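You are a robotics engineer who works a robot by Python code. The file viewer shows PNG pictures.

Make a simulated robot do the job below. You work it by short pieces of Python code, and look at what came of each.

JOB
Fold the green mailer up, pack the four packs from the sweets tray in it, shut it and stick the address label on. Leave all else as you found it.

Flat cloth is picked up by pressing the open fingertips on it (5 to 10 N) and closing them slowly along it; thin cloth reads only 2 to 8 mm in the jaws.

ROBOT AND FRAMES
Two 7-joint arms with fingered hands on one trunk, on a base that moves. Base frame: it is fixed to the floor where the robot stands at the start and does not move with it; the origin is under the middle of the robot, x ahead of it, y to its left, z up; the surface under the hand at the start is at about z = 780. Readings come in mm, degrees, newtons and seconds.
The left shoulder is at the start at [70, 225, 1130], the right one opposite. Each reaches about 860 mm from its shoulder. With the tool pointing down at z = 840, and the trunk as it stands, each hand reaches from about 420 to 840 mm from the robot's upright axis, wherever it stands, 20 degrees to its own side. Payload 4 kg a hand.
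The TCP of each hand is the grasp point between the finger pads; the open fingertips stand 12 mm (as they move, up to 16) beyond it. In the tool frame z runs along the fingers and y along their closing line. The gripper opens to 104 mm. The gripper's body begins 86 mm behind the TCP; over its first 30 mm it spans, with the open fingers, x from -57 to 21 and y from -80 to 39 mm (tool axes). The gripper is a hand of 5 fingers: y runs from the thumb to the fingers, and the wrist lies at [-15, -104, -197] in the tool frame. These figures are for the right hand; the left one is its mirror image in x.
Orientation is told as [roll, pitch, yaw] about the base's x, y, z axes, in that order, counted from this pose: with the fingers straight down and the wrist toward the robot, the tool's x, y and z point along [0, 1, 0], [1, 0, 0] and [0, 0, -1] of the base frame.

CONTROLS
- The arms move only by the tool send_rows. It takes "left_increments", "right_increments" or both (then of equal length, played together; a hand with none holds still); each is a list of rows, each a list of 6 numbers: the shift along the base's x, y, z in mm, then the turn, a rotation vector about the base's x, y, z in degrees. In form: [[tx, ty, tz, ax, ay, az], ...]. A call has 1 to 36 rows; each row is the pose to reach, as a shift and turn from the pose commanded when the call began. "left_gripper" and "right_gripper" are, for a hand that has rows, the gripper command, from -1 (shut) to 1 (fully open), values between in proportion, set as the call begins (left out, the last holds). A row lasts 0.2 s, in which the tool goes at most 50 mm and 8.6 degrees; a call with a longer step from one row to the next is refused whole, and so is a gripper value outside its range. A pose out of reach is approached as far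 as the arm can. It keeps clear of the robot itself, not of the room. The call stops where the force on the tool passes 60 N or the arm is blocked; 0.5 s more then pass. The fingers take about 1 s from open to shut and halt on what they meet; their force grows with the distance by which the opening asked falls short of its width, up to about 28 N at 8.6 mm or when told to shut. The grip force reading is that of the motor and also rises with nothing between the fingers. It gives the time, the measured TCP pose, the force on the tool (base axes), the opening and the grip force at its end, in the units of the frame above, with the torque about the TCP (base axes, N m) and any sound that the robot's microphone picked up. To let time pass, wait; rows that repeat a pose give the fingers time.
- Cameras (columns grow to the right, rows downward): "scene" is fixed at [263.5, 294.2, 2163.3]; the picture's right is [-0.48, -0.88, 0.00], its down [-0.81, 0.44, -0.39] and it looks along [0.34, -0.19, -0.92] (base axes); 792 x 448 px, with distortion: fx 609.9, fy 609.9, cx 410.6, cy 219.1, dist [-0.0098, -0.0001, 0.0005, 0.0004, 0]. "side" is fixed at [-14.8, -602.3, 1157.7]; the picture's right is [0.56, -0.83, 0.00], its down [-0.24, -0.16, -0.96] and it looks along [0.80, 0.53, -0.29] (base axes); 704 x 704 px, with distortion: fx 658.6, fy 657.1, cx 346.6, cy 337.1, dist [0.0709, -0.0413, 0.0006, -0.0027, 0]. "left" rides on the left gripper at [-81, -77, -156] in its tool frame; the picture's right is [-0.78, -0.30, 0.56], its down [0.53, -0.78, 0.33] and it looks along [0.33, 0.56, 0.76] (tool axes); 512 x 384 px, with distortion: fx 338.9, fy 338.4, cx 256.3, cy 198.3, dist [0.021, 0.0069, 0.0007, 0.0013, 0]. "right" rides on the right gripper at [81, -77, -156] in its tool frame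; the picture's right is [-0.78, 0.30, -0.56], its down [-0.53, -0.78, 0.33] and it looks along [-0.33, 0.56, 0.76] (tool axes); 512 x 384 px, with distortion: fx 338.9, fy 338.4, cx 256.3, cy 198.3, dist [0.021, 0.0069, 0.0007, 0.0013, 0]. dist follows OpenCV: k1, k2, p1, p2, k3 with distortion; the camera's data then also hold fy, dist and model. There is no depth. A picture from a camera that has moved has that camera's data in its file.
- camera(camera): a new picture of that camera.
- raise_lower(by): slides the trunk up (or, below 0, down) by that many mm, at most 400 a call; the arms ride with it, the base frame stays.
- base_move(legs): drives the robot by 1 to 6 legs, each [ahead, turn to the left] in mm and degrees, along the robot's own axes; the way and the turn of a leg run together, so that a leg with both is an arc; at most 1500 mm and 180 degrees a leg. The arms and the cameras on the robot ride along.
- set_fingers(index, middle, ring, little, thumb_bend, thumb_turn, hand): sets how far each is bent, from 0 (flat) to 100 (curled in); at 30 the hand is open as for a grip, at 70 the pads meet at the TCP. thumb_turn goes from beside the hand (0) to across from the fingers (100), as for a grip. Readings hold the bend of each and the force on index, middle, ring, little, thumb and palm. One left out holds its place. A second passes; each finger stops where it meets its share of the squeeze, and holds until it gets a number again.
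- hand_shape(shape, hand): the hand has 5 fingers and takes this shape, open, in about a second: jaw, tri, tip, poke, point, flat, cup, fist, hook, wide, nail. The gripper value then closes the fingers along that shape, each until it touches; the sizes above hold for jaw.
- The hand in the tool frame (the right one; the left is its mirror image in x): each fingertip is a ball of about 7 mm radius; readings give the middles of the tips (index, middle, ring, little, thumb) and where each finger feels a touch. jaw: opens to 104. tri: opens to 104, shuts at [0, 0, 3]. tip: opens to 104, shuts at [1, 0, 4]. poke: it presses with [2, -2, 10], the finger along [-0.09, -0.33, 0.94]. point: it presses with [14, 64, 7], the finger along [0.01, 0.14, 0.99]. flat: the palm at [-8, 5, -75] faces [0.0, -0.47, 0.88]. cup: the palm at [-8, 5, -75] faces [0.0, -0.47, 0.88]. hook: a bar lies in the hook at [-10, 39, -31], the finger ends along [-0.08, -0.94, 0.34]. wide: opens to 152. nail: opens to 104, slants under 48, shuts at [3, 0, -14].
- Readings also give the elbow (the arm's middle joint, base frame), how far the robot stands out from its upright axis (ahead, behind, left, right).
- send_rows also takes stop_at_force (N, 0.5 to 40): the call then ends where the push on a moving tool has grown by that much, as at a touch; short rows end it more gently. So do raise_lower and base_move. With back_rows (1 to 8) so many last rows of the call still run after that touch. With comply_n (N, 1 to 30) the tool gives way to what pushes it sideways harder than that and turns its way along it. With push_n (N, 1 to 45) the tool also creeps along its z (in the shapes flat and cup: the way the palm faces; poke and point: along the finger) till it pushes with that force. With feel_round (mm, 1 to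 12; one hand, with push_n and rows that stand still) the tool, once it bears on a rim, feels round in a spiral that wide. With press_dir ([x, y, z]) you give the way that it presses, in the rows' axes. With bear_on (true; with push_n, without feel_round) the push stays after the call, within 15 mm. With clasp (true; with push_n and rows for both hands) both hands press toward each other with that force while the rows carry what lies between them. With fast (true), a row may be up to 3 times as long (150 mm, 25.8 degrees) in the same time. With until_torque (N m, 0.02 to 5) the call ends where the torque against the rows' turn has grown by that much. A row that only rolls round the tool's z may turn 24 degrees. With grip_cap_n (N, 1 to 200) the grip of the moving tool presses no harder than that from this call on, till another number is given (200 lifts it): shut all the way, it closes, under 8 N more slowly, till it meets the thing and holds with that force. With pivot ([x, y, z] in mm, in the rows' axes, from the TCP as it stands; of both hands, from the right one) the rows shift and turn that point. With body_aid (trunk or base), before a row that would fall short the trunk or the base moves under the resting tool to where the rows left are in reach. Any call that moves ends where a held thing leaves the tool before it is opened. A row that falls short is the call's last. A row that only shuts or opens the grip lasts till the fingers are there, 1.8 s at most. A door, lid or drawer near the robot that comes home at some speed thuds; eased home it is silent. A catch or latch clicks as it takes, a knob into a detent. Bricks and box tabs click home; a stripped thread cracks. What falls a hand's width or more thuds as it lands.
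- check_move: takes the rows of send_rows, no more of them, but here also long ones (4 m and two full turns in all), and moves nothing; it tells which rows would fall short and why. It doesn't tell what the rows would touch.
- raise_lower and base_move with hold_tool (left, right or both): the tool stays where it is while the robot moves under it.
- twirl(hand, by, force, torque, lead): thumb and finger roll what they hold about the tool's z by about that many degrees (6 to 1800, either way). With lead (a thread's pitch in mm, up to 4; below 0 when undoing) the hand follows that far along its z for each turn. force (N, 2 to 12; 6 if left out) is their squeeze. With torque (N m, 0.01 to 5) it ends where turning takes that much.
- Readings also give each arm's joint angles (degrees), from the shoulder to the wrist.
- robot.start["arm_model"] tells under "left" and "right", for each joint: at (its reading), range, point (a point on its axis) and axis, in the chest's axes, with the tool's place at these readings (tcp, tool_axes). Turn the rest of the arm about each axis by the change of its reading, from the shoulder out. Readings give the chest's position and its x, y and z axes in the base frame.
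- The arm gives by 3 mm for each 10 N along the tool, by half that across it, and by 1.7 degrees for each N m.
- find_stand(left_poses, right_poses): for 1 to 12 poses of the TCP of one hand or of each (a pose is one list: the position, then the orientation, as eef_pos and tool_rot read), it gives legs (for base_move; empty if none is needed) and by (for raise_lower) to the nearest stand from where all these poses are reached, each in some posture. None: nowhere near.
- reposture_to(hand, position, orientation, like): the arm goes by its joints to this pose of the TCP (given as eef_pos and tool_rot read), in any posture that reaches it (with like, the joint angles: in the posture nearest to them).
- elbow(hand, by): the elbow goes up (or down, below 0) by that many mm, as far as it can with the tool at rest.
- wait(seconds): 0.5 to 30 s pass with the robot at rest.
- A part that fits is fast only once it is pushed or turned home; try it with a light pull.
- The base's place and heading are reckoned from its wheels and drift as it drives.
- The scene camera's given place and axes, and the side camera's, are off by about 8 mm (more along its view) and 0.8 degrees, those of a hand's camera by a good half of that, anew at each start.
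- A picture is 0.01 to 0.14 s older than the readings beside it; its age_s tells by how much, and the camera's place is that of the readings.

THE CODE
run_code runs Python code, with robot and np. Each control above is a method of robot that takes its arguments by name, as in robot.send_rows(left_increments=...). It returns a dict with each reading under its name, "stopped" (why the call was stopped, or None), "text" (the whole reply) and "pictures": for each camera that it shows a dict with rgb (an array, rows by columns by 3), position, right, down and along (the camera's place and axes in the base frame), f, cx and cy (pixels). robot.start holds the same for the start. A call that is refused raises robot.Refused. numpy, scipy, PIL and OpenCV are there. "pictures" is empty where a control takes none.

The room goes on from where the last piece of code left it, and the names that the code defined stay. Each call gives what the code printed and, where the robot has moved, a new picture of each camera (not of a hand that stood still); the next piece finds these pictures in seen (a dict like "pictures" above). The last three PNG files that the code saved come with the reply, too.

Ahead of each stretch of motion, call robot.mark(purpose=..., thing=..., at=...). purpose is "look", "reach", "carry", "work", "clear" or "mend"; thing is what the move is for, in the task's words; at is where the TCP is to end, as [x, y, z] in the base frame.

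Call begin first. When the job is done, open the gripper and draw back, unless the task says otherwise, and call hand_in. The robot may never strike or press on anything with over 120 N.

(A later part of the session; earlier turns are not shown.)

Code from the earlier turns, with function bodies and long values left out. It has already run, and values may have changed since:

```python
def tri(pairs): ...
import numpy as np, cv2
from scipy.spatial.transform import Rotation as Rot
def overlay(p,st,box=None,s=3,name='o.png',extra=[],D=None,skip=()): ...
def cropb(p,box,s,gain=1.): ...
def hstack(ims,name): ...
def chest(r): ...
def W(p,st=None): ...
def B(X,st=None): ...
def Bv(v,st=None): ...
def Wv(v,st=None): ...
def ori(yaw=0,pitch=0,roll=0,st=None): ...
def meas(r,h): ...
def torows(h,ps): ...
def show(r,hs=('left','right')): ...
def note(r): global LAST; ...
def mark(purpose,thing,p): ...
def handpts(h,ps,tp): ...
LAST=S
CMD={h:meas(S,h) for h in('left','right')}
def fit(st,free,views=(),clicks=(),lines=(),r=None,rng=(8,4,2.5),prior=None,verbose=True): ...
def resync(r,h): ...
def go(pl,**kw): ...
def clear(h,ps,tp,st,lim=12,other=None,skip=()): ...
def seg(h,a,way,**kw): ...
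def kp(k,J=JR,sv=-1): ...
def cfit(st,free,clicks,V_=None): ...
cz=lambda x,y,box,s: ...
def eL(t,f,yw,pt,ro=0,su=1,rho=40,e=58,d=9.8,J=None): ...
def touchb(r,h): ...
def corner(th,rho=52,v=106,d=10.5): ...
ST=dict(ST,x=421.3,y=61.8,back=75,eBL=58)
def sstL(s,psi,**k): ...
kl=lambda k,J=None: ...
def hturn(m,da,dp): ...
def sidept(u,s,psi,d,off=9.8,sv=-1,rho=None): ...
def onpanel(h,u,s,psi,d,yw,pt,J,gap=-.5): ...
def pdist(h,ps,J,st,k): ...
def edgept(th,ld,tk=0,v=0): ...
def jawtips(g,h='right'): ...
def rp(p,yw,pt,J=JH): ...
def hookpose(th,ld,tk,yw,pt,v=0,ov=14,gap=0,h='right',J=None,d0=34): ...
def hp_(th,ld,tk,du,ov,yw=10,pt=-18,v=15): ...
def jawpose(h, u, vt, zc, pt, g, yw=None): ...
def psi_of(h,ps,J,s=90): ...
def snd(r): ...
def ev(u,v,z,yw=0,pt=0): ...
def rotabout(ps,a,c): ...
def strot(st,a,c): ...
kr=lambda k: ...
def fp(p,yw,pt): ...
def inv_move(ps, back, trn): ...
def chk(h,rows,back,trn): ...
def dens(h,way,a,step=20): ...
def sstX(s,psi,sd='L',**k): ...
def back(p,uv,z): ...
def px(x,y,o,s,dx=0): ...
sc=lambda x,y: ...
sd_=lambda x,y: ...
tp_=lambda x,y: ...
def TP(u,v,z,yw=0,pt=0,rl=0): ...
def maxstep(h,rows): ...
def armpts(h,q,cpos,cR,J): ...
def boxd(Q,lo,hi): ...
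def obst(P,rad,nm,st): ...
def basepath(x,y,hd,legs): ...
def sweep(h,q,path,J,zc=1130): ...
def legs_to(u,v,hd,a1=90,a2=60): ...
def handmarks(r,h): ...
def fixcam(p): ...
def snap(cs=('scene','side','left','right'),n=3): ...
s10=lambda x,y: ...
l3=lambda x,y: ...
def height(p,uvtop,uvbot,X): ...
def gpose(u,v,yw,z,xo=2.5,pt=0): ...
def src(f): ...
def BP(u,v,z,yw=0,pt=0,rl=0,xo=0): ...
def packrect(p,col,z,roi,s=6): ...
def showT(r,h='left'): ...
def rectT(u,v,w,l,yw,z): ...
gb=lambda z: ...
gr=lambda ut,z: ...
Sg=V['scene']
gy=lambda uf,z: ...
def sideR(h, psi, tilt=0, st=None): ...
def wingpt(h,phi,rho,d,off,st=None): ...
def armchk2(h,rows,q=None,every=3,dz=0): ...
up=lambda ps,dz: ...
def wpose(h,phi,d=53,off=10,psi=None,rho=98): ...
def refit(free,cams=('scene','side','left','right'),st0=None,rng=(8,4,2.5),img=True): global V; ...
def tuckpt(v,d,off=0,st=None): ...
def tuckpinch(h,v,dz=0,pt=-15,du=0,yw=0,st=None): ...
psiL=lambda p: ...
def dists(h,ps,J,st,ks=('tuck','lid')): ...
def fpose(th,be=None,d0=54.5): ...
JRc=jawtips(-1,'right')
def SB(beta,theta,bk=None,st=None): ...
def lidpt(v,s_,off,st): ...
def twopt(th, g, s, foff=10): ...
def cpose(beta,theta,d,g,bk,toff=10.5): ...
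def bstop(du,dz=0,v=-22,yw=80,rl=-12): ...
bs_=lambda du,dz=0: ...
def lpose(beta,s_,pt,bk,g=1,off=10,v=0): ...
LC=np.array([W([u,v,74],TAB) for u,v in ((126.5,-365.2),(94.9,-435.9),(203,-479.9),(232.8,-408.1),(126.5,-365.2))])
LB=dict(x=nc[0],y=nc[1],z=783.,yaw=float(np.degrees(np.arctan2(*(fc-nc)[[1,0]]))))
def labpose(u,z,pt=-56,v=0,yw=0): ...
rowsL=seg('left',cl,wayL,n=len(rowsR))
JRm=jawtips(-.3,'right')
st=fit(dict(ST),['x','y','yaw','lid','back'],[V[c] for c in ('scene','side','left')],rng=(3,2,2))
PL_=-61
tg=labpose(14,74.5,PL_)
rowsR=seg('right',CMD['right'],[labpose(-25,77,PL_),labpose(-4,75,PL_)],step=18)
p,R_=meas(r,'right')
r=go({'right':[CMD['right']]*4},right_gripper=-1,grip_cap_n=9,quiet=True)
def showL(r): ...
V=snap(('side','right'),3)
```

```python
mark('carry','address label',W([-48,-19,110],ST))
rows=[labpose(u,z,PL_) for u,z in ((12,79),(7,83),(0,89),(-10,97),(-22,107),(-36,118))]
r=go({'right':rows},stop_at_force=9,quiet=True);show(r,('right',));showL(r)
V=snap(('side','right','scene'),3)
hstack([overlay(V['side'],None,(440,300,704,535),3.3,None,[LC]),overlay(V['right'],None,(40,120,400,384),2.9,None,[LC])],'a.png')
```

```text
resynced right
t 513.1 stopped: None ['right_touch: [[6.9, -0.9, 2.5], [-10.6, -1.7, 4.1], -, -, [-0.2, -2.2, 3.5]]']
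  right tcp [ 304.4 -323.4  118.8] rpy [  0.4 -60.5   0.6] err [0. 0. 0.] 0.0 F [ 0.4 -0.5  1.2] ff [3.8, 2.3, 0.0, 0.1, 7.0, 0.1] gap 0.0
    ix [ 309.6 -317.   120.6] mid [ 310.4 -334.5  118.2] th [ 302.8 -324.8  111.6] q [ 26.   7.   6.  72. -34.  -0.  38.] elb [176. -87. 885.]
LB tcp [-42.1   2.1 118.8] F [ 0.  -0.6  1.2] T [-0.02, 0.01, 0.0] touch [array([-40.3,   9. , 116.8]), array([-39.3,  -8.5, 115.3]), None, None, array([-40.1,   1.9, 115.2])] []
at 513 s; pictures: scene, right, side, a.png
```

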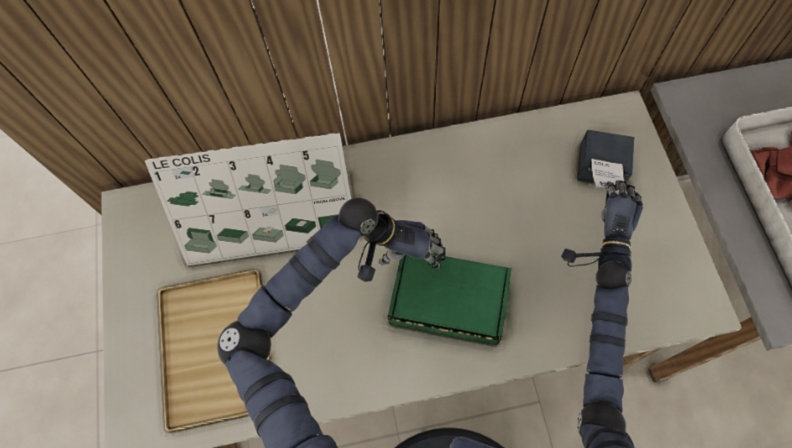

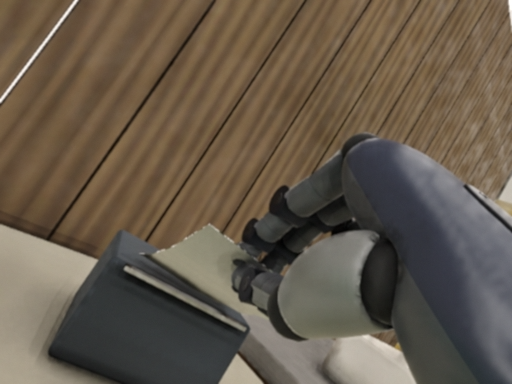

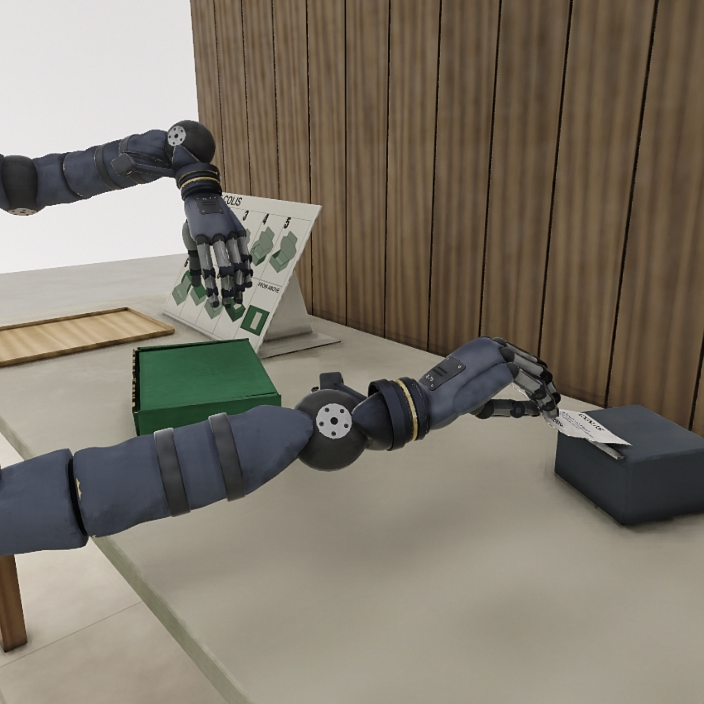

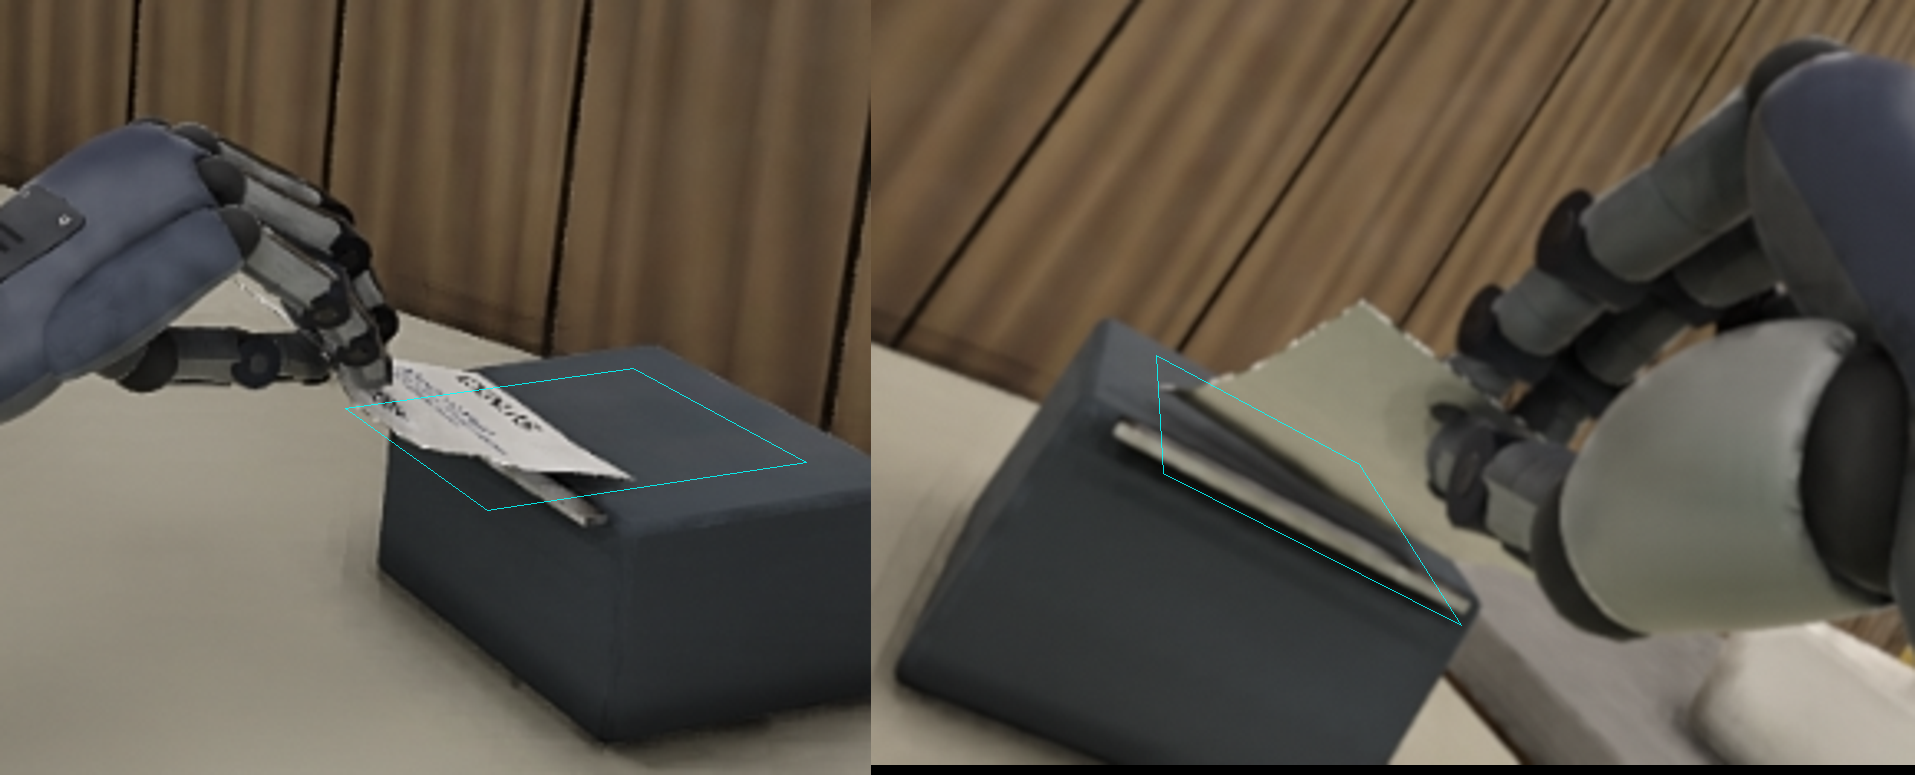

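```python
def bpose(u,v,z,pt=-61,yw=0,rl=0):
    R_=ori(yw,pt,rl,ST);return (W([u,v,z],ST)-R_@np.array([0,-1.5,3.3]),R_)
cr=CMD['right']
wayR=[labpose(-58,150,PL_),bpose(215,-290,192,-62),bpose(90,-170,204,-64),bpose(5,-60,204,-66),bpose(-15,-19,200,-66)]
rowsR=seg('right',cr,wayR,step=30,dang=6)
print(len(rowsR),maxstep('right',rowsR))
JL0=jawtips(-.3,'left')
for b in rowsR:
    cb=clear('right',b,JRc,ST,lim=25,other=('left',CMD['left'],JL0))
    if cb: print(B(b[0]).round(),cb)
fin=[bpose(-30,-19,150,-66),bpose(-44,-19,100,-66),bpose(-46,-19,92,-66),bpose(-80,-19,92,-66),bpose(-110,-19,90,-62)]
print(robot.check_move(right_increments=torows('right',rowsR+fin))['text'][:400]);q=armchk2('right',rowsR+fin,every=3)
```

```text
19 (np.float64(32.3), np.float64(0.4))
every row is in reach
right fingertips at the last pose, as now bent (base frame): [[480.0, 94.0, 878.0], [470.0, 80.0, 877.0], [455.0, 72.0, 878.0], [437.0, 66.0, 883.0], [471.0, 93.0, 869.0]]
r 0 [ 25.   9.   3.  75. -32.  -4.  39.] e 0.0 0.0 elb(box) [-232. -360.  101.] lim 32
r 3 [ 19.  13.  -2.  92. -28. -16.  39.] e 0.0 0.0 elb(box) [-261. -384.   90.] lim 36
r 6 [ 10.   7.  -4. 108. -33. -24.  36.] e 0.0 0.0 elb(box) [-309. -357.   70.] lim 30
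r 9 [  1.  -5. -10. 119. -45. -25.  34.] e 0.0 0.0 elb(box) [-373. -295.   61.] lim 18
r 12 [ -8. -15. -21. 121. -72. -24.  46.] e 0.0 0.0 elb(box) [-432. -246.   72.] lim 8
r 15 [-10. -13. -36. 118. -93. -35.  63.] e 0.0 0.0 elb(box) [-447. -251.   72.] lim 10
r 18 [  -8.  -14.  -45.  112. -100.  -45.   67.] e 0.0 0.0 elb(box) [-436. -245.   72.] lim 9
r 21 [  -9.   -5.  -50.   99. -111.  -57.   91.] e 0.0 0.0 elb(box) [-437. -296.   63.] lim 18
r 23 [ -18.   -4.  -55.  105. -113.  -59.   87.] e 0.0 0.0 elb(box) [-485. -305.   72.] lim 19
at 513 s; pictures: scene, side
```

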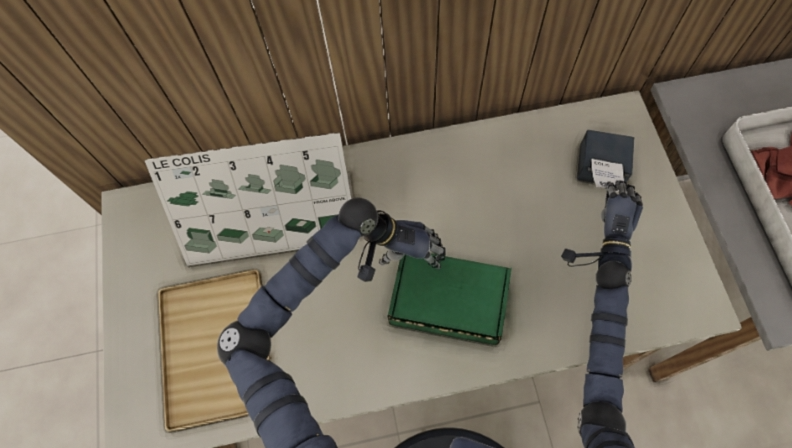

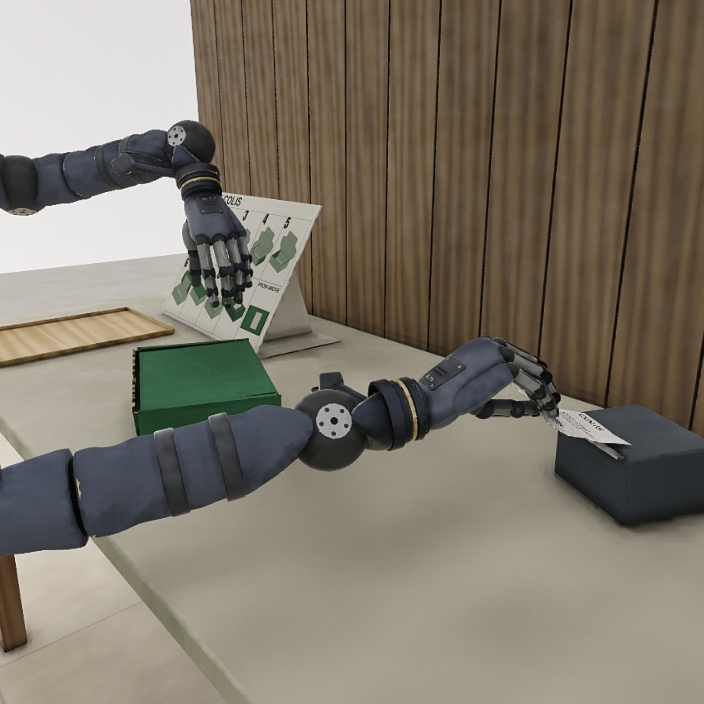

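```python
mark('carry','address label',bpose(-46,-19,92)[0])
r=go({'right':rowsR,'left':[CMD['left']]*len(rowsR)},left_gripper=-.3,quiet=True);show(r)
V=snap(('side','right','scene','left'),3)
def LR(u0=0,v0=-19,yw=0,z=None):
    c,s=np.cos(np.radians(yw)),np.sin(np.radians(yw))
    return np.array([W([u0+c*a*57.8-s*b*38.8,v0+s*a*57.8+c*b*38.8,(76.5+0.03*(u0+a*57.8)) if z is None else z],ST) for a,b in((1,1),(1,-1),(-1,-1),(-1,1),(1,1))])
hstack([overlay(V['side'],None,(60,230,330,490),3.2,None,[LR()]),overlay(V['scene'],None,(370,220,530,380),5.2,None,[LR()])],'a.png')
hstack([overlay(V['left'],None,None,1.6,None,[LR()]),overlay(V['right'],None,None,1.6,None,[LR()])],'b.png')
```

```text
t 517.3 stopped: None ['right_touch: [[6.2, -1.2, 3.1], [-10.3, -2.2, 3.6], -, -, [0.6, -1.7, 2.9]]']
  left tcp [ 20.5  95.  163.9] rpy [ -0.    2.5 -79.8] err [ 1.3 -1.3 -1.3] 0.0 F [ 0.7 -0.9 -0.2] ff [0.0, 0.0, 0.0, 0.1, 0.0, 0.0] gap 33.6
    ix [ 18.9  69.2 157.7] mid [ 36.7  72.5 158.7] th [ 16.1 121.1 162.8] q [ 68.  40. -62.  89.  97. -79. -45.] elb [ 604.  461. 1084.]
  right tcp [-16.6 -18.4 204. ] rpy [ -0.4 -66.    0.2] err [0.8 0.6 1.3] 0.2 F [-0.1 -0.6 -0.4] ff [4.5, 2.7, 0.0, 0.1, 7.0, 0.0] gap 0.0
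    ix [-11.6 -12.  206.2] mid [-11.5 -29.  205.6] th [-17.6 -19.7 196.7] q [ 11.   1. -61. 112. -84. -70.  66.] elb [126.   2. 849.]
at 517 s; pictures: scene, right, left, side, a.png, b.png
```

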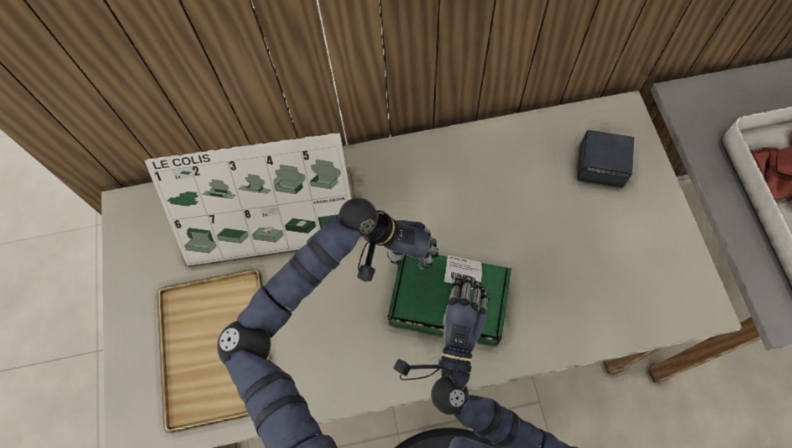

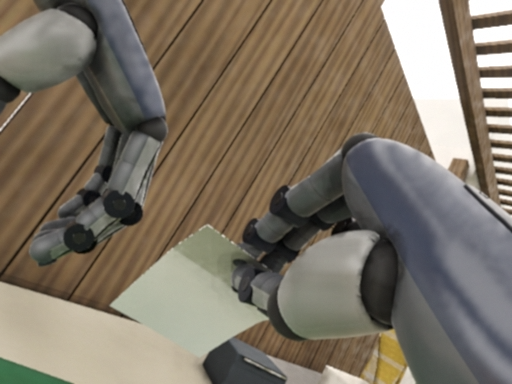

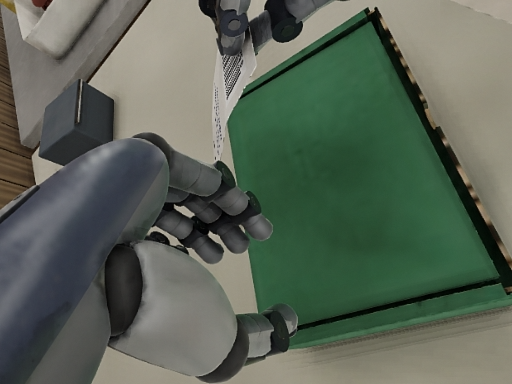

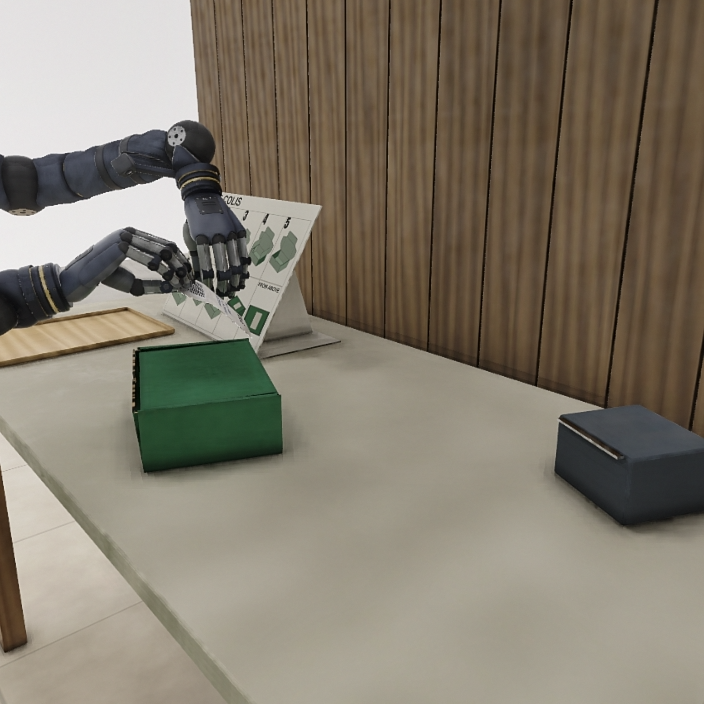

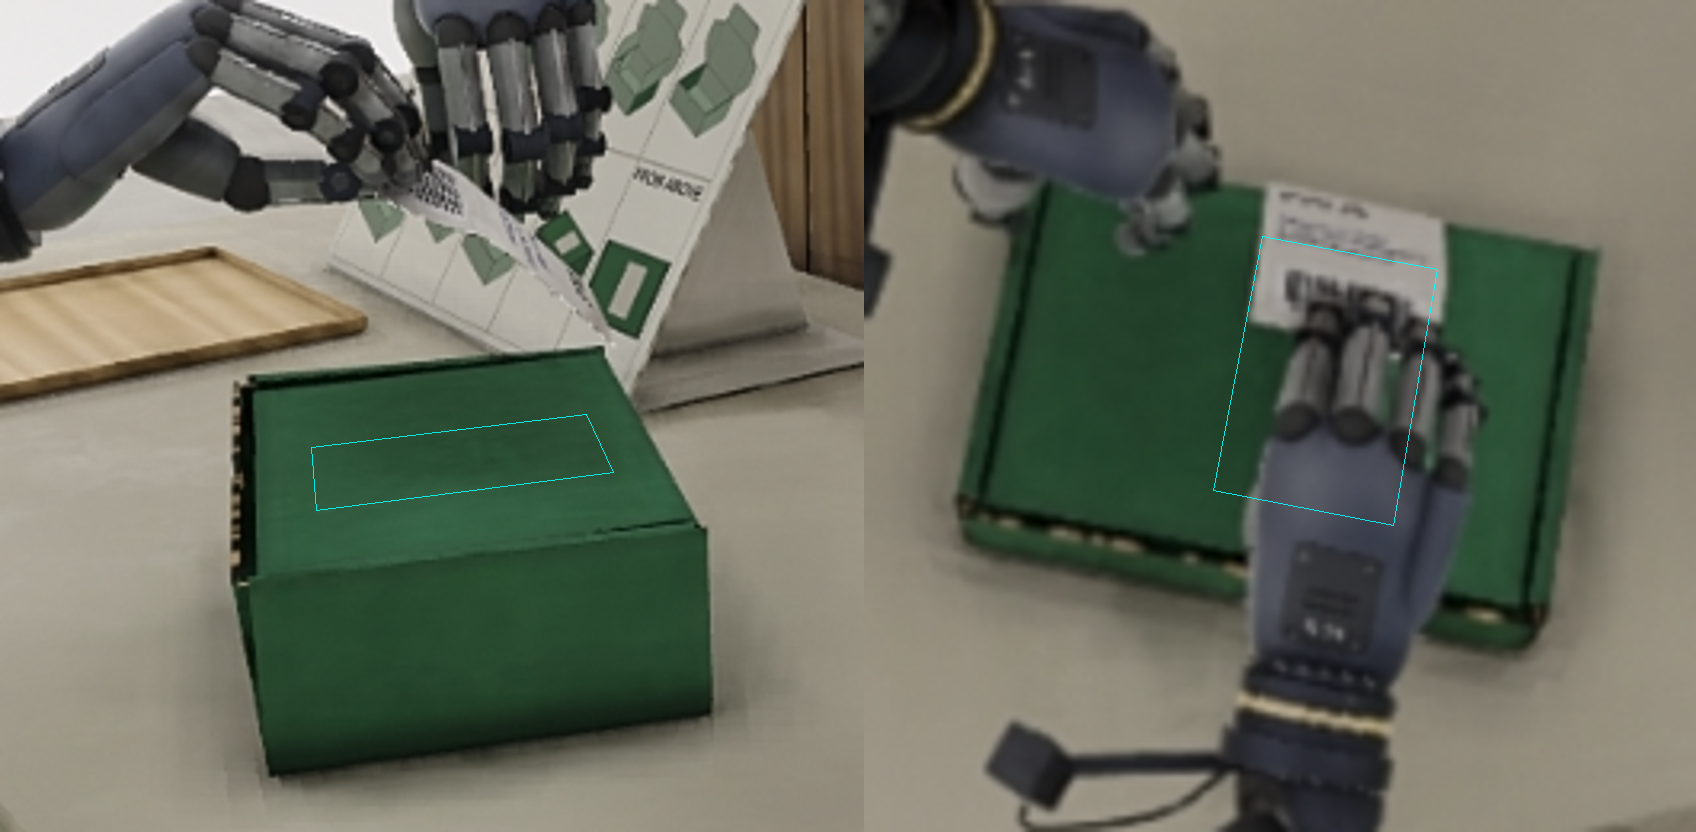

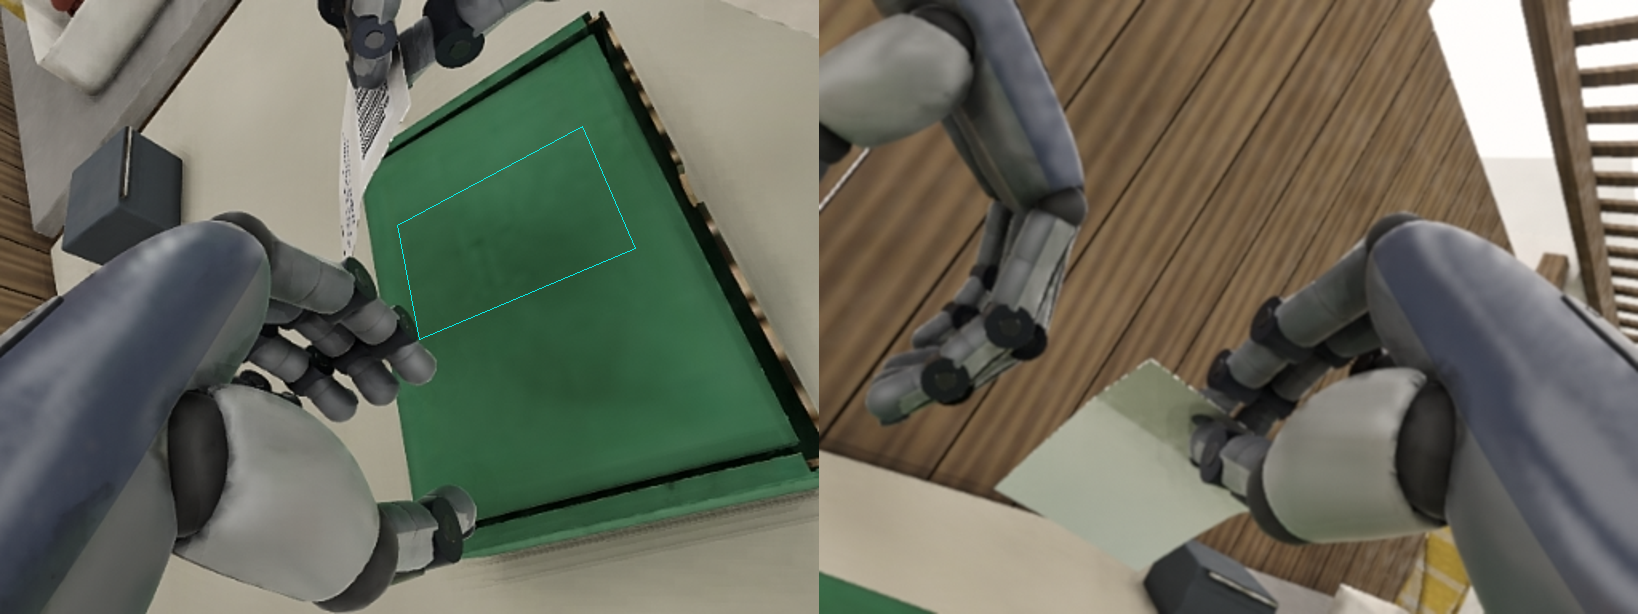

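```python
for nm_,a,b in (('near-left',(207.5,225.5),(444.1,282.2)),('far-left',(110.5,304.5),(447.2,254.7)),('far-right',(200.5,358),(481,262))):
    X,res=tri([(V['right'],a),(V['scene'],b)]);print(nm_,B(X).round(1),np.round(res,1).tolist())
print('pinch',B(meas(r,'right')[0]+meas(r,'right')[1]@np.array([0,-1.5,3.3])).round(1))
hstack([cropb(V['right'],(90,200,300,384),4,1.2),cropb(V['scene'],(430,240,500,310),10.5,1.2)],'a.png')
for k in ('Ly','Lb','Lb2','L1'):
    print(k,k in globals())
hstack([cropb(Sg,(280,190,365,250),10,1.1),cropb(V['side'],(215,270,300,350),7.5,1.2)],'b.png')
```

```text
near-left [-26.2  15.8 210.2] [[1.7, 1.3], [-0.5, -0.2]]
far-left [ 60.8  21.3 137.1] [[0.8, 0.5], [-0.3, -0.1]]
far-right [ 61.3 -55.1 129.8] [[-0.1, -0.1], [0.0, 0.0]]
pinch [-14.2 -18.4 201.3]
Ly True
Lb True
Lb2 True
L1 True
at 517 s; pictures: a.png, b.png
```

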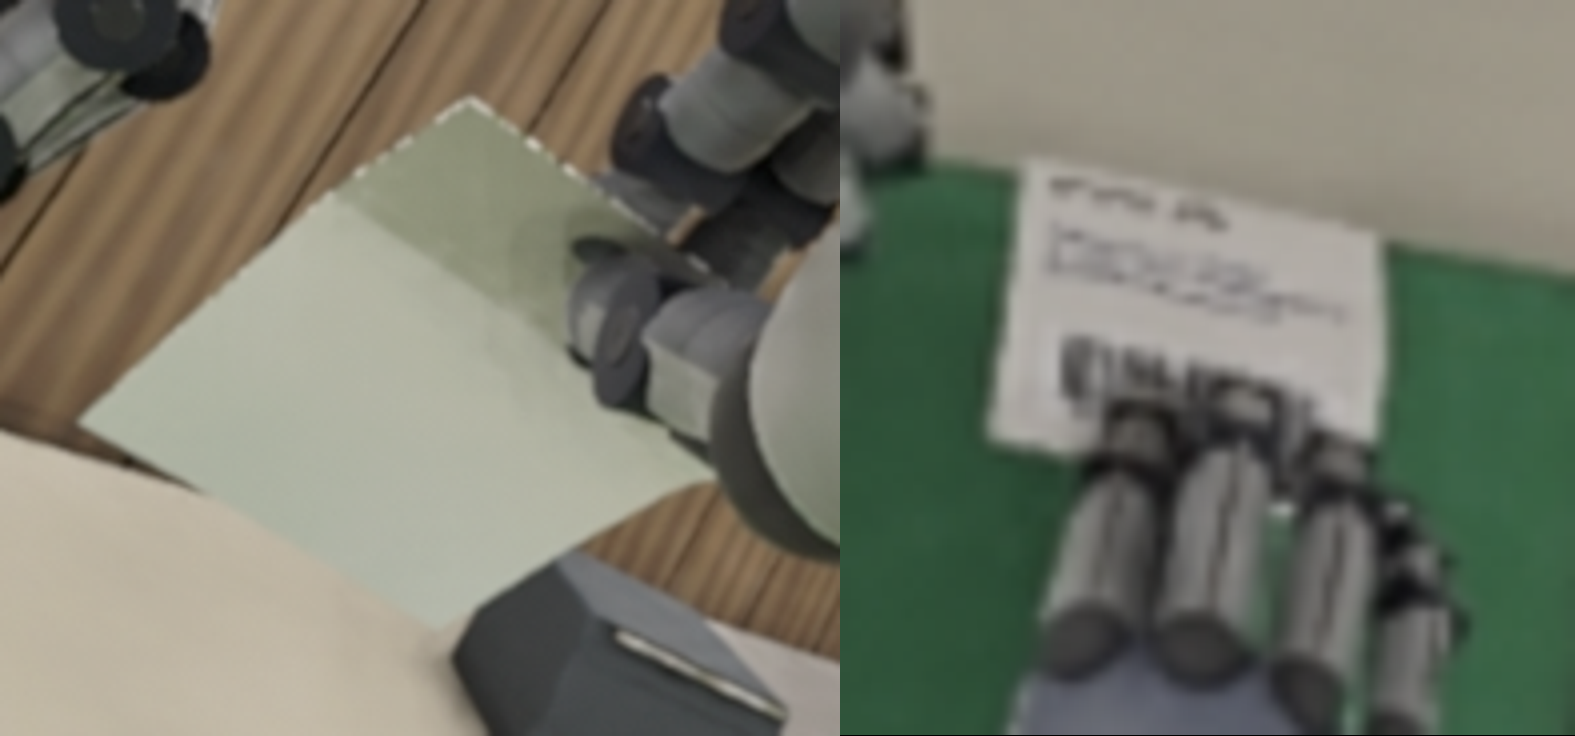

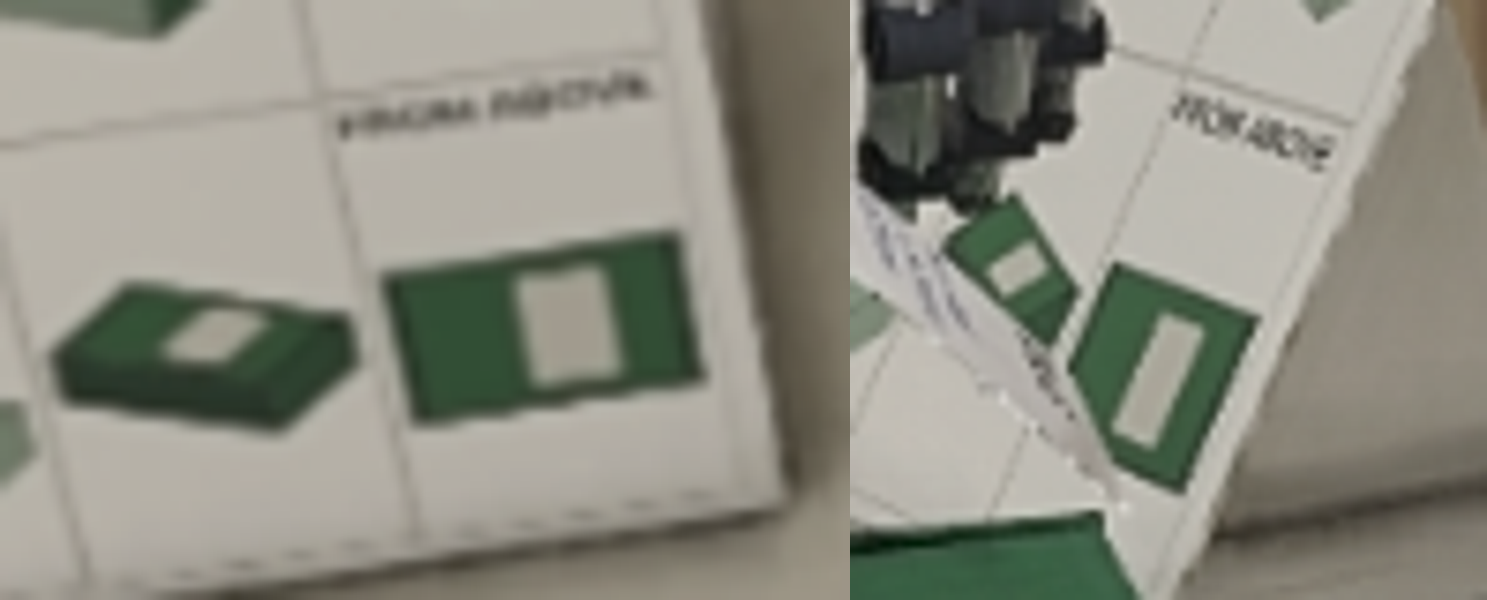

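```python
def bpose(u,v,z,pt=-61,rl=0):
    R_=Rot.from_rotvec(Wv([1,0,0])*np.radians(rl)).as_matrix()@ori(0,pt,0,ST);return (W([u,v,z],ST)-R_@np.array([0,-1.5,3.3]),R_)
RL=-5.5;VP=-14.5
print('left side lower?',B(bpose(0,0,100,-66,RL)[0]+bpose(0,0,100,-66,RL)[1]@np.array([38,0,0])).round(1))
rows=[bpose(-17,-17,185,-66,-2.5),bpose(-18,VP,168,-66,RL),bpose(-18.5,VP,155,-66,RL),bpose(-18.5,VP,146,-66,RL),bpose(-26,VP,136,-65,RL),bpose(-32.5,VP,126,-64,RL),bpose(-37.5,VP,116,-62.5,RL),bpose(-40.5,VP,107,-61,RL),bpose(-41.5,VP,101,-60,RL),bpose(-41.5,VP,97,-59,RL)]
print(maxstep('right',rows),dists('right',rows[-1],JRc,ST,('lid','front','tR')),clear('right',rows[-1],JRc,ST,lim=20,other=('left',CMD['left'],JL0),skip=('lid','front')))
ck=robot.check_move(right_increments=torows('right',rows))['text'];print(ck[:40])
r=go({'right':rows[:3]},quiet=True)
V=snap(('right','scene'),2)
hstack([overlay(V['scene'],None,(370,220,530,380),5,None,[LR()]),overlay(V['right'],None,(40,180,340,384),3.6,None,[LR()])],'a.png');show(r,('right',))
```

```text
left side lower? [-2.4 38.1 99.1]
(np.float64(17.2), np.float64(3.0)) {'lid': [('th', 9), ('thM', 13), ('ix', 20)], 'front': [('thM', 16), ('thP', 17), ('th', 22)], 'tR': [('lit', 68), ('litM', 72), ('ring', 77)]} ['thM-tuck:18']
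every row is in reach
right fingertips a
t 518.3 stopped: None ['right_touch: [[5.3, -0.4, 4.2], [-10.4, -2.1, 3.1], -, -, [0.0, -2.0, 2.7]]']
  right tcp [-19.1 -15.1 158.4] rpy [-13.7 -65.4  12.3] err [ 1.8 -0.9  0.7] 0.2 F [-1.  -1.  -0.4] ff [4.5, 2.7, 0.0, 0.0, 6.8, 0.0] gap 0.0
    ix [-14.   -8.6 160. ] mid [-13.9 -25.5 161. ] th [-20.  -17.1 151.2] q [ 10.   3. -63. 107. -87. -70.  69.] elb [117.  -3. 851.]
at 518 s; pictures: scene, right, side, a.png
```

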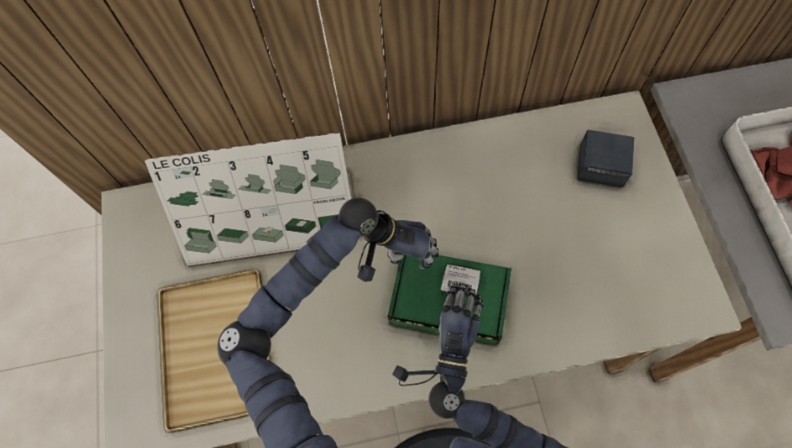

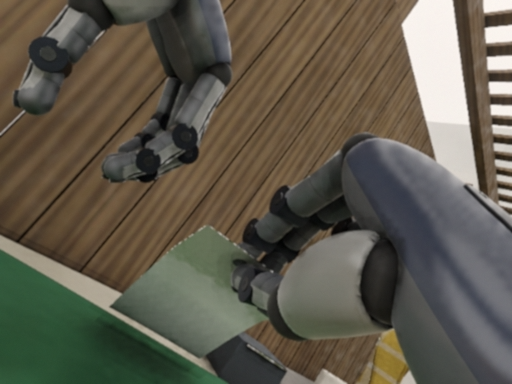

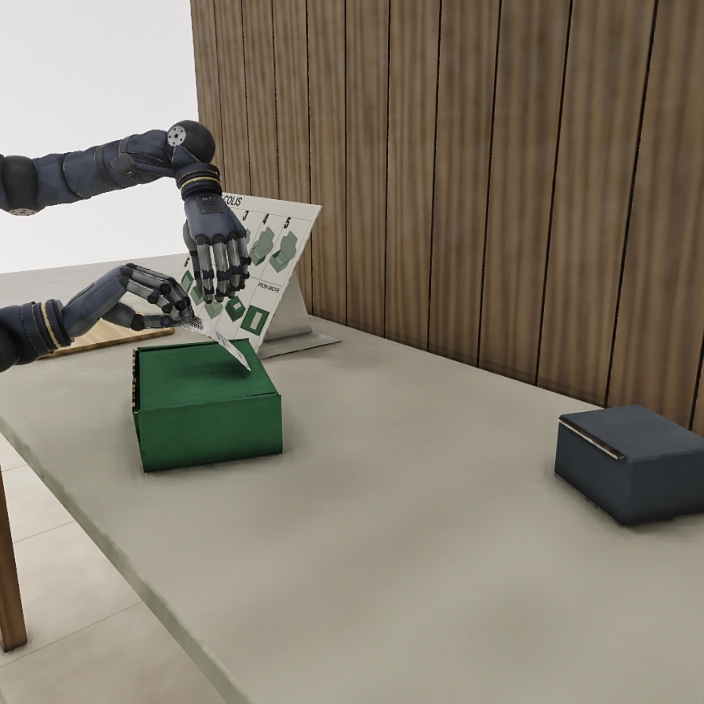

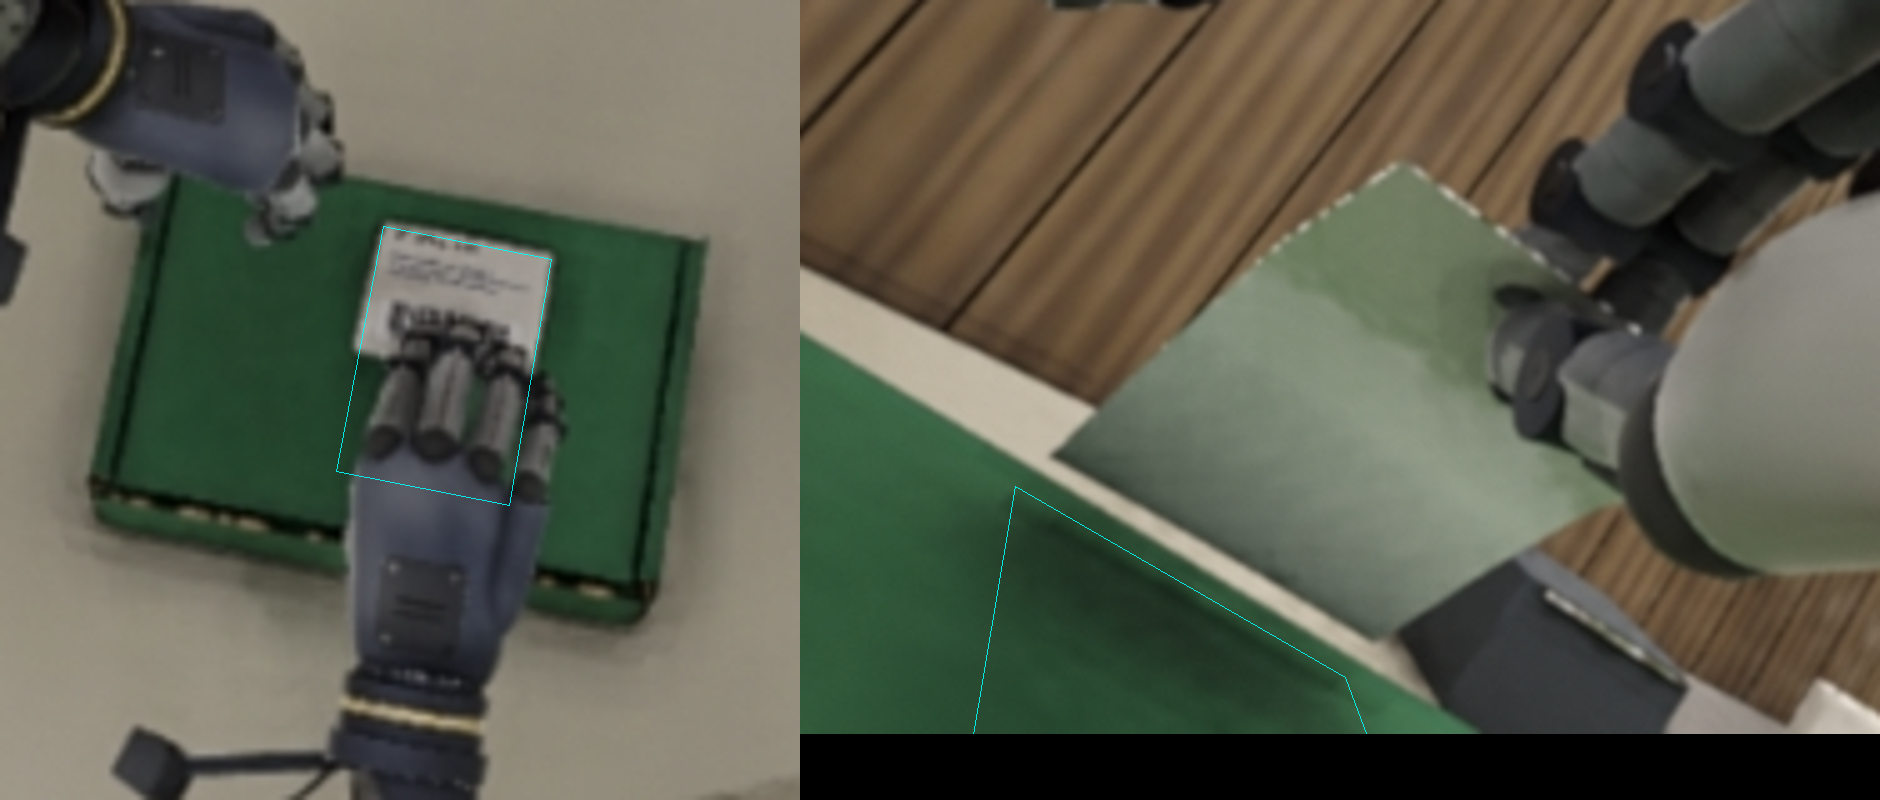

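```python
r=go({'right':rows[3:]},stop_at_force=5,quiet=True);show(r,('right',));print(snd(r))
V=snap(('side','right','scene','left'),3)
hstack([overlay(V['side'],None,(90,270,310,450),4,None,[LR()]),overlay(V['scene'],None,(380,235,520,365),5.5,None,[LR()])],'a.png')
hstack([overlay(V['left'],None,(150,0,512,300),2.4,None,[LR()]),overlay(V['right'],None,(40,150,340,384),3,None,[LR()])],'b.png')
```

```text
t 521.2 stopped: None ['right_touch: [[5.6, -1.1, 3.3], [-9.8, -2.1, 3.8], -, -, [0.1, -1.9, 2.7]]']
  right tcp [-41.  -15.   99.7] rpy [-10.5 -58.9   9. ] err [ 2.5 -0.8 -0.3] 0.3 F [-1.1 -0.9  0.2] ff [4.3, 2.3, 0.0, 0.1, 6.9, 0.0] gap 0.0
    ix [-35.7  -8.5 100.7] mid [-35.4 -25.2 102.7] th [-42.8 -17.   92.7] q [  6.   3. -64. 103. -86. -73.  72.] elb [ 95.   9. 841.]
[]
at 521 s; pictures: scene, right, side, a.png, b.png
```

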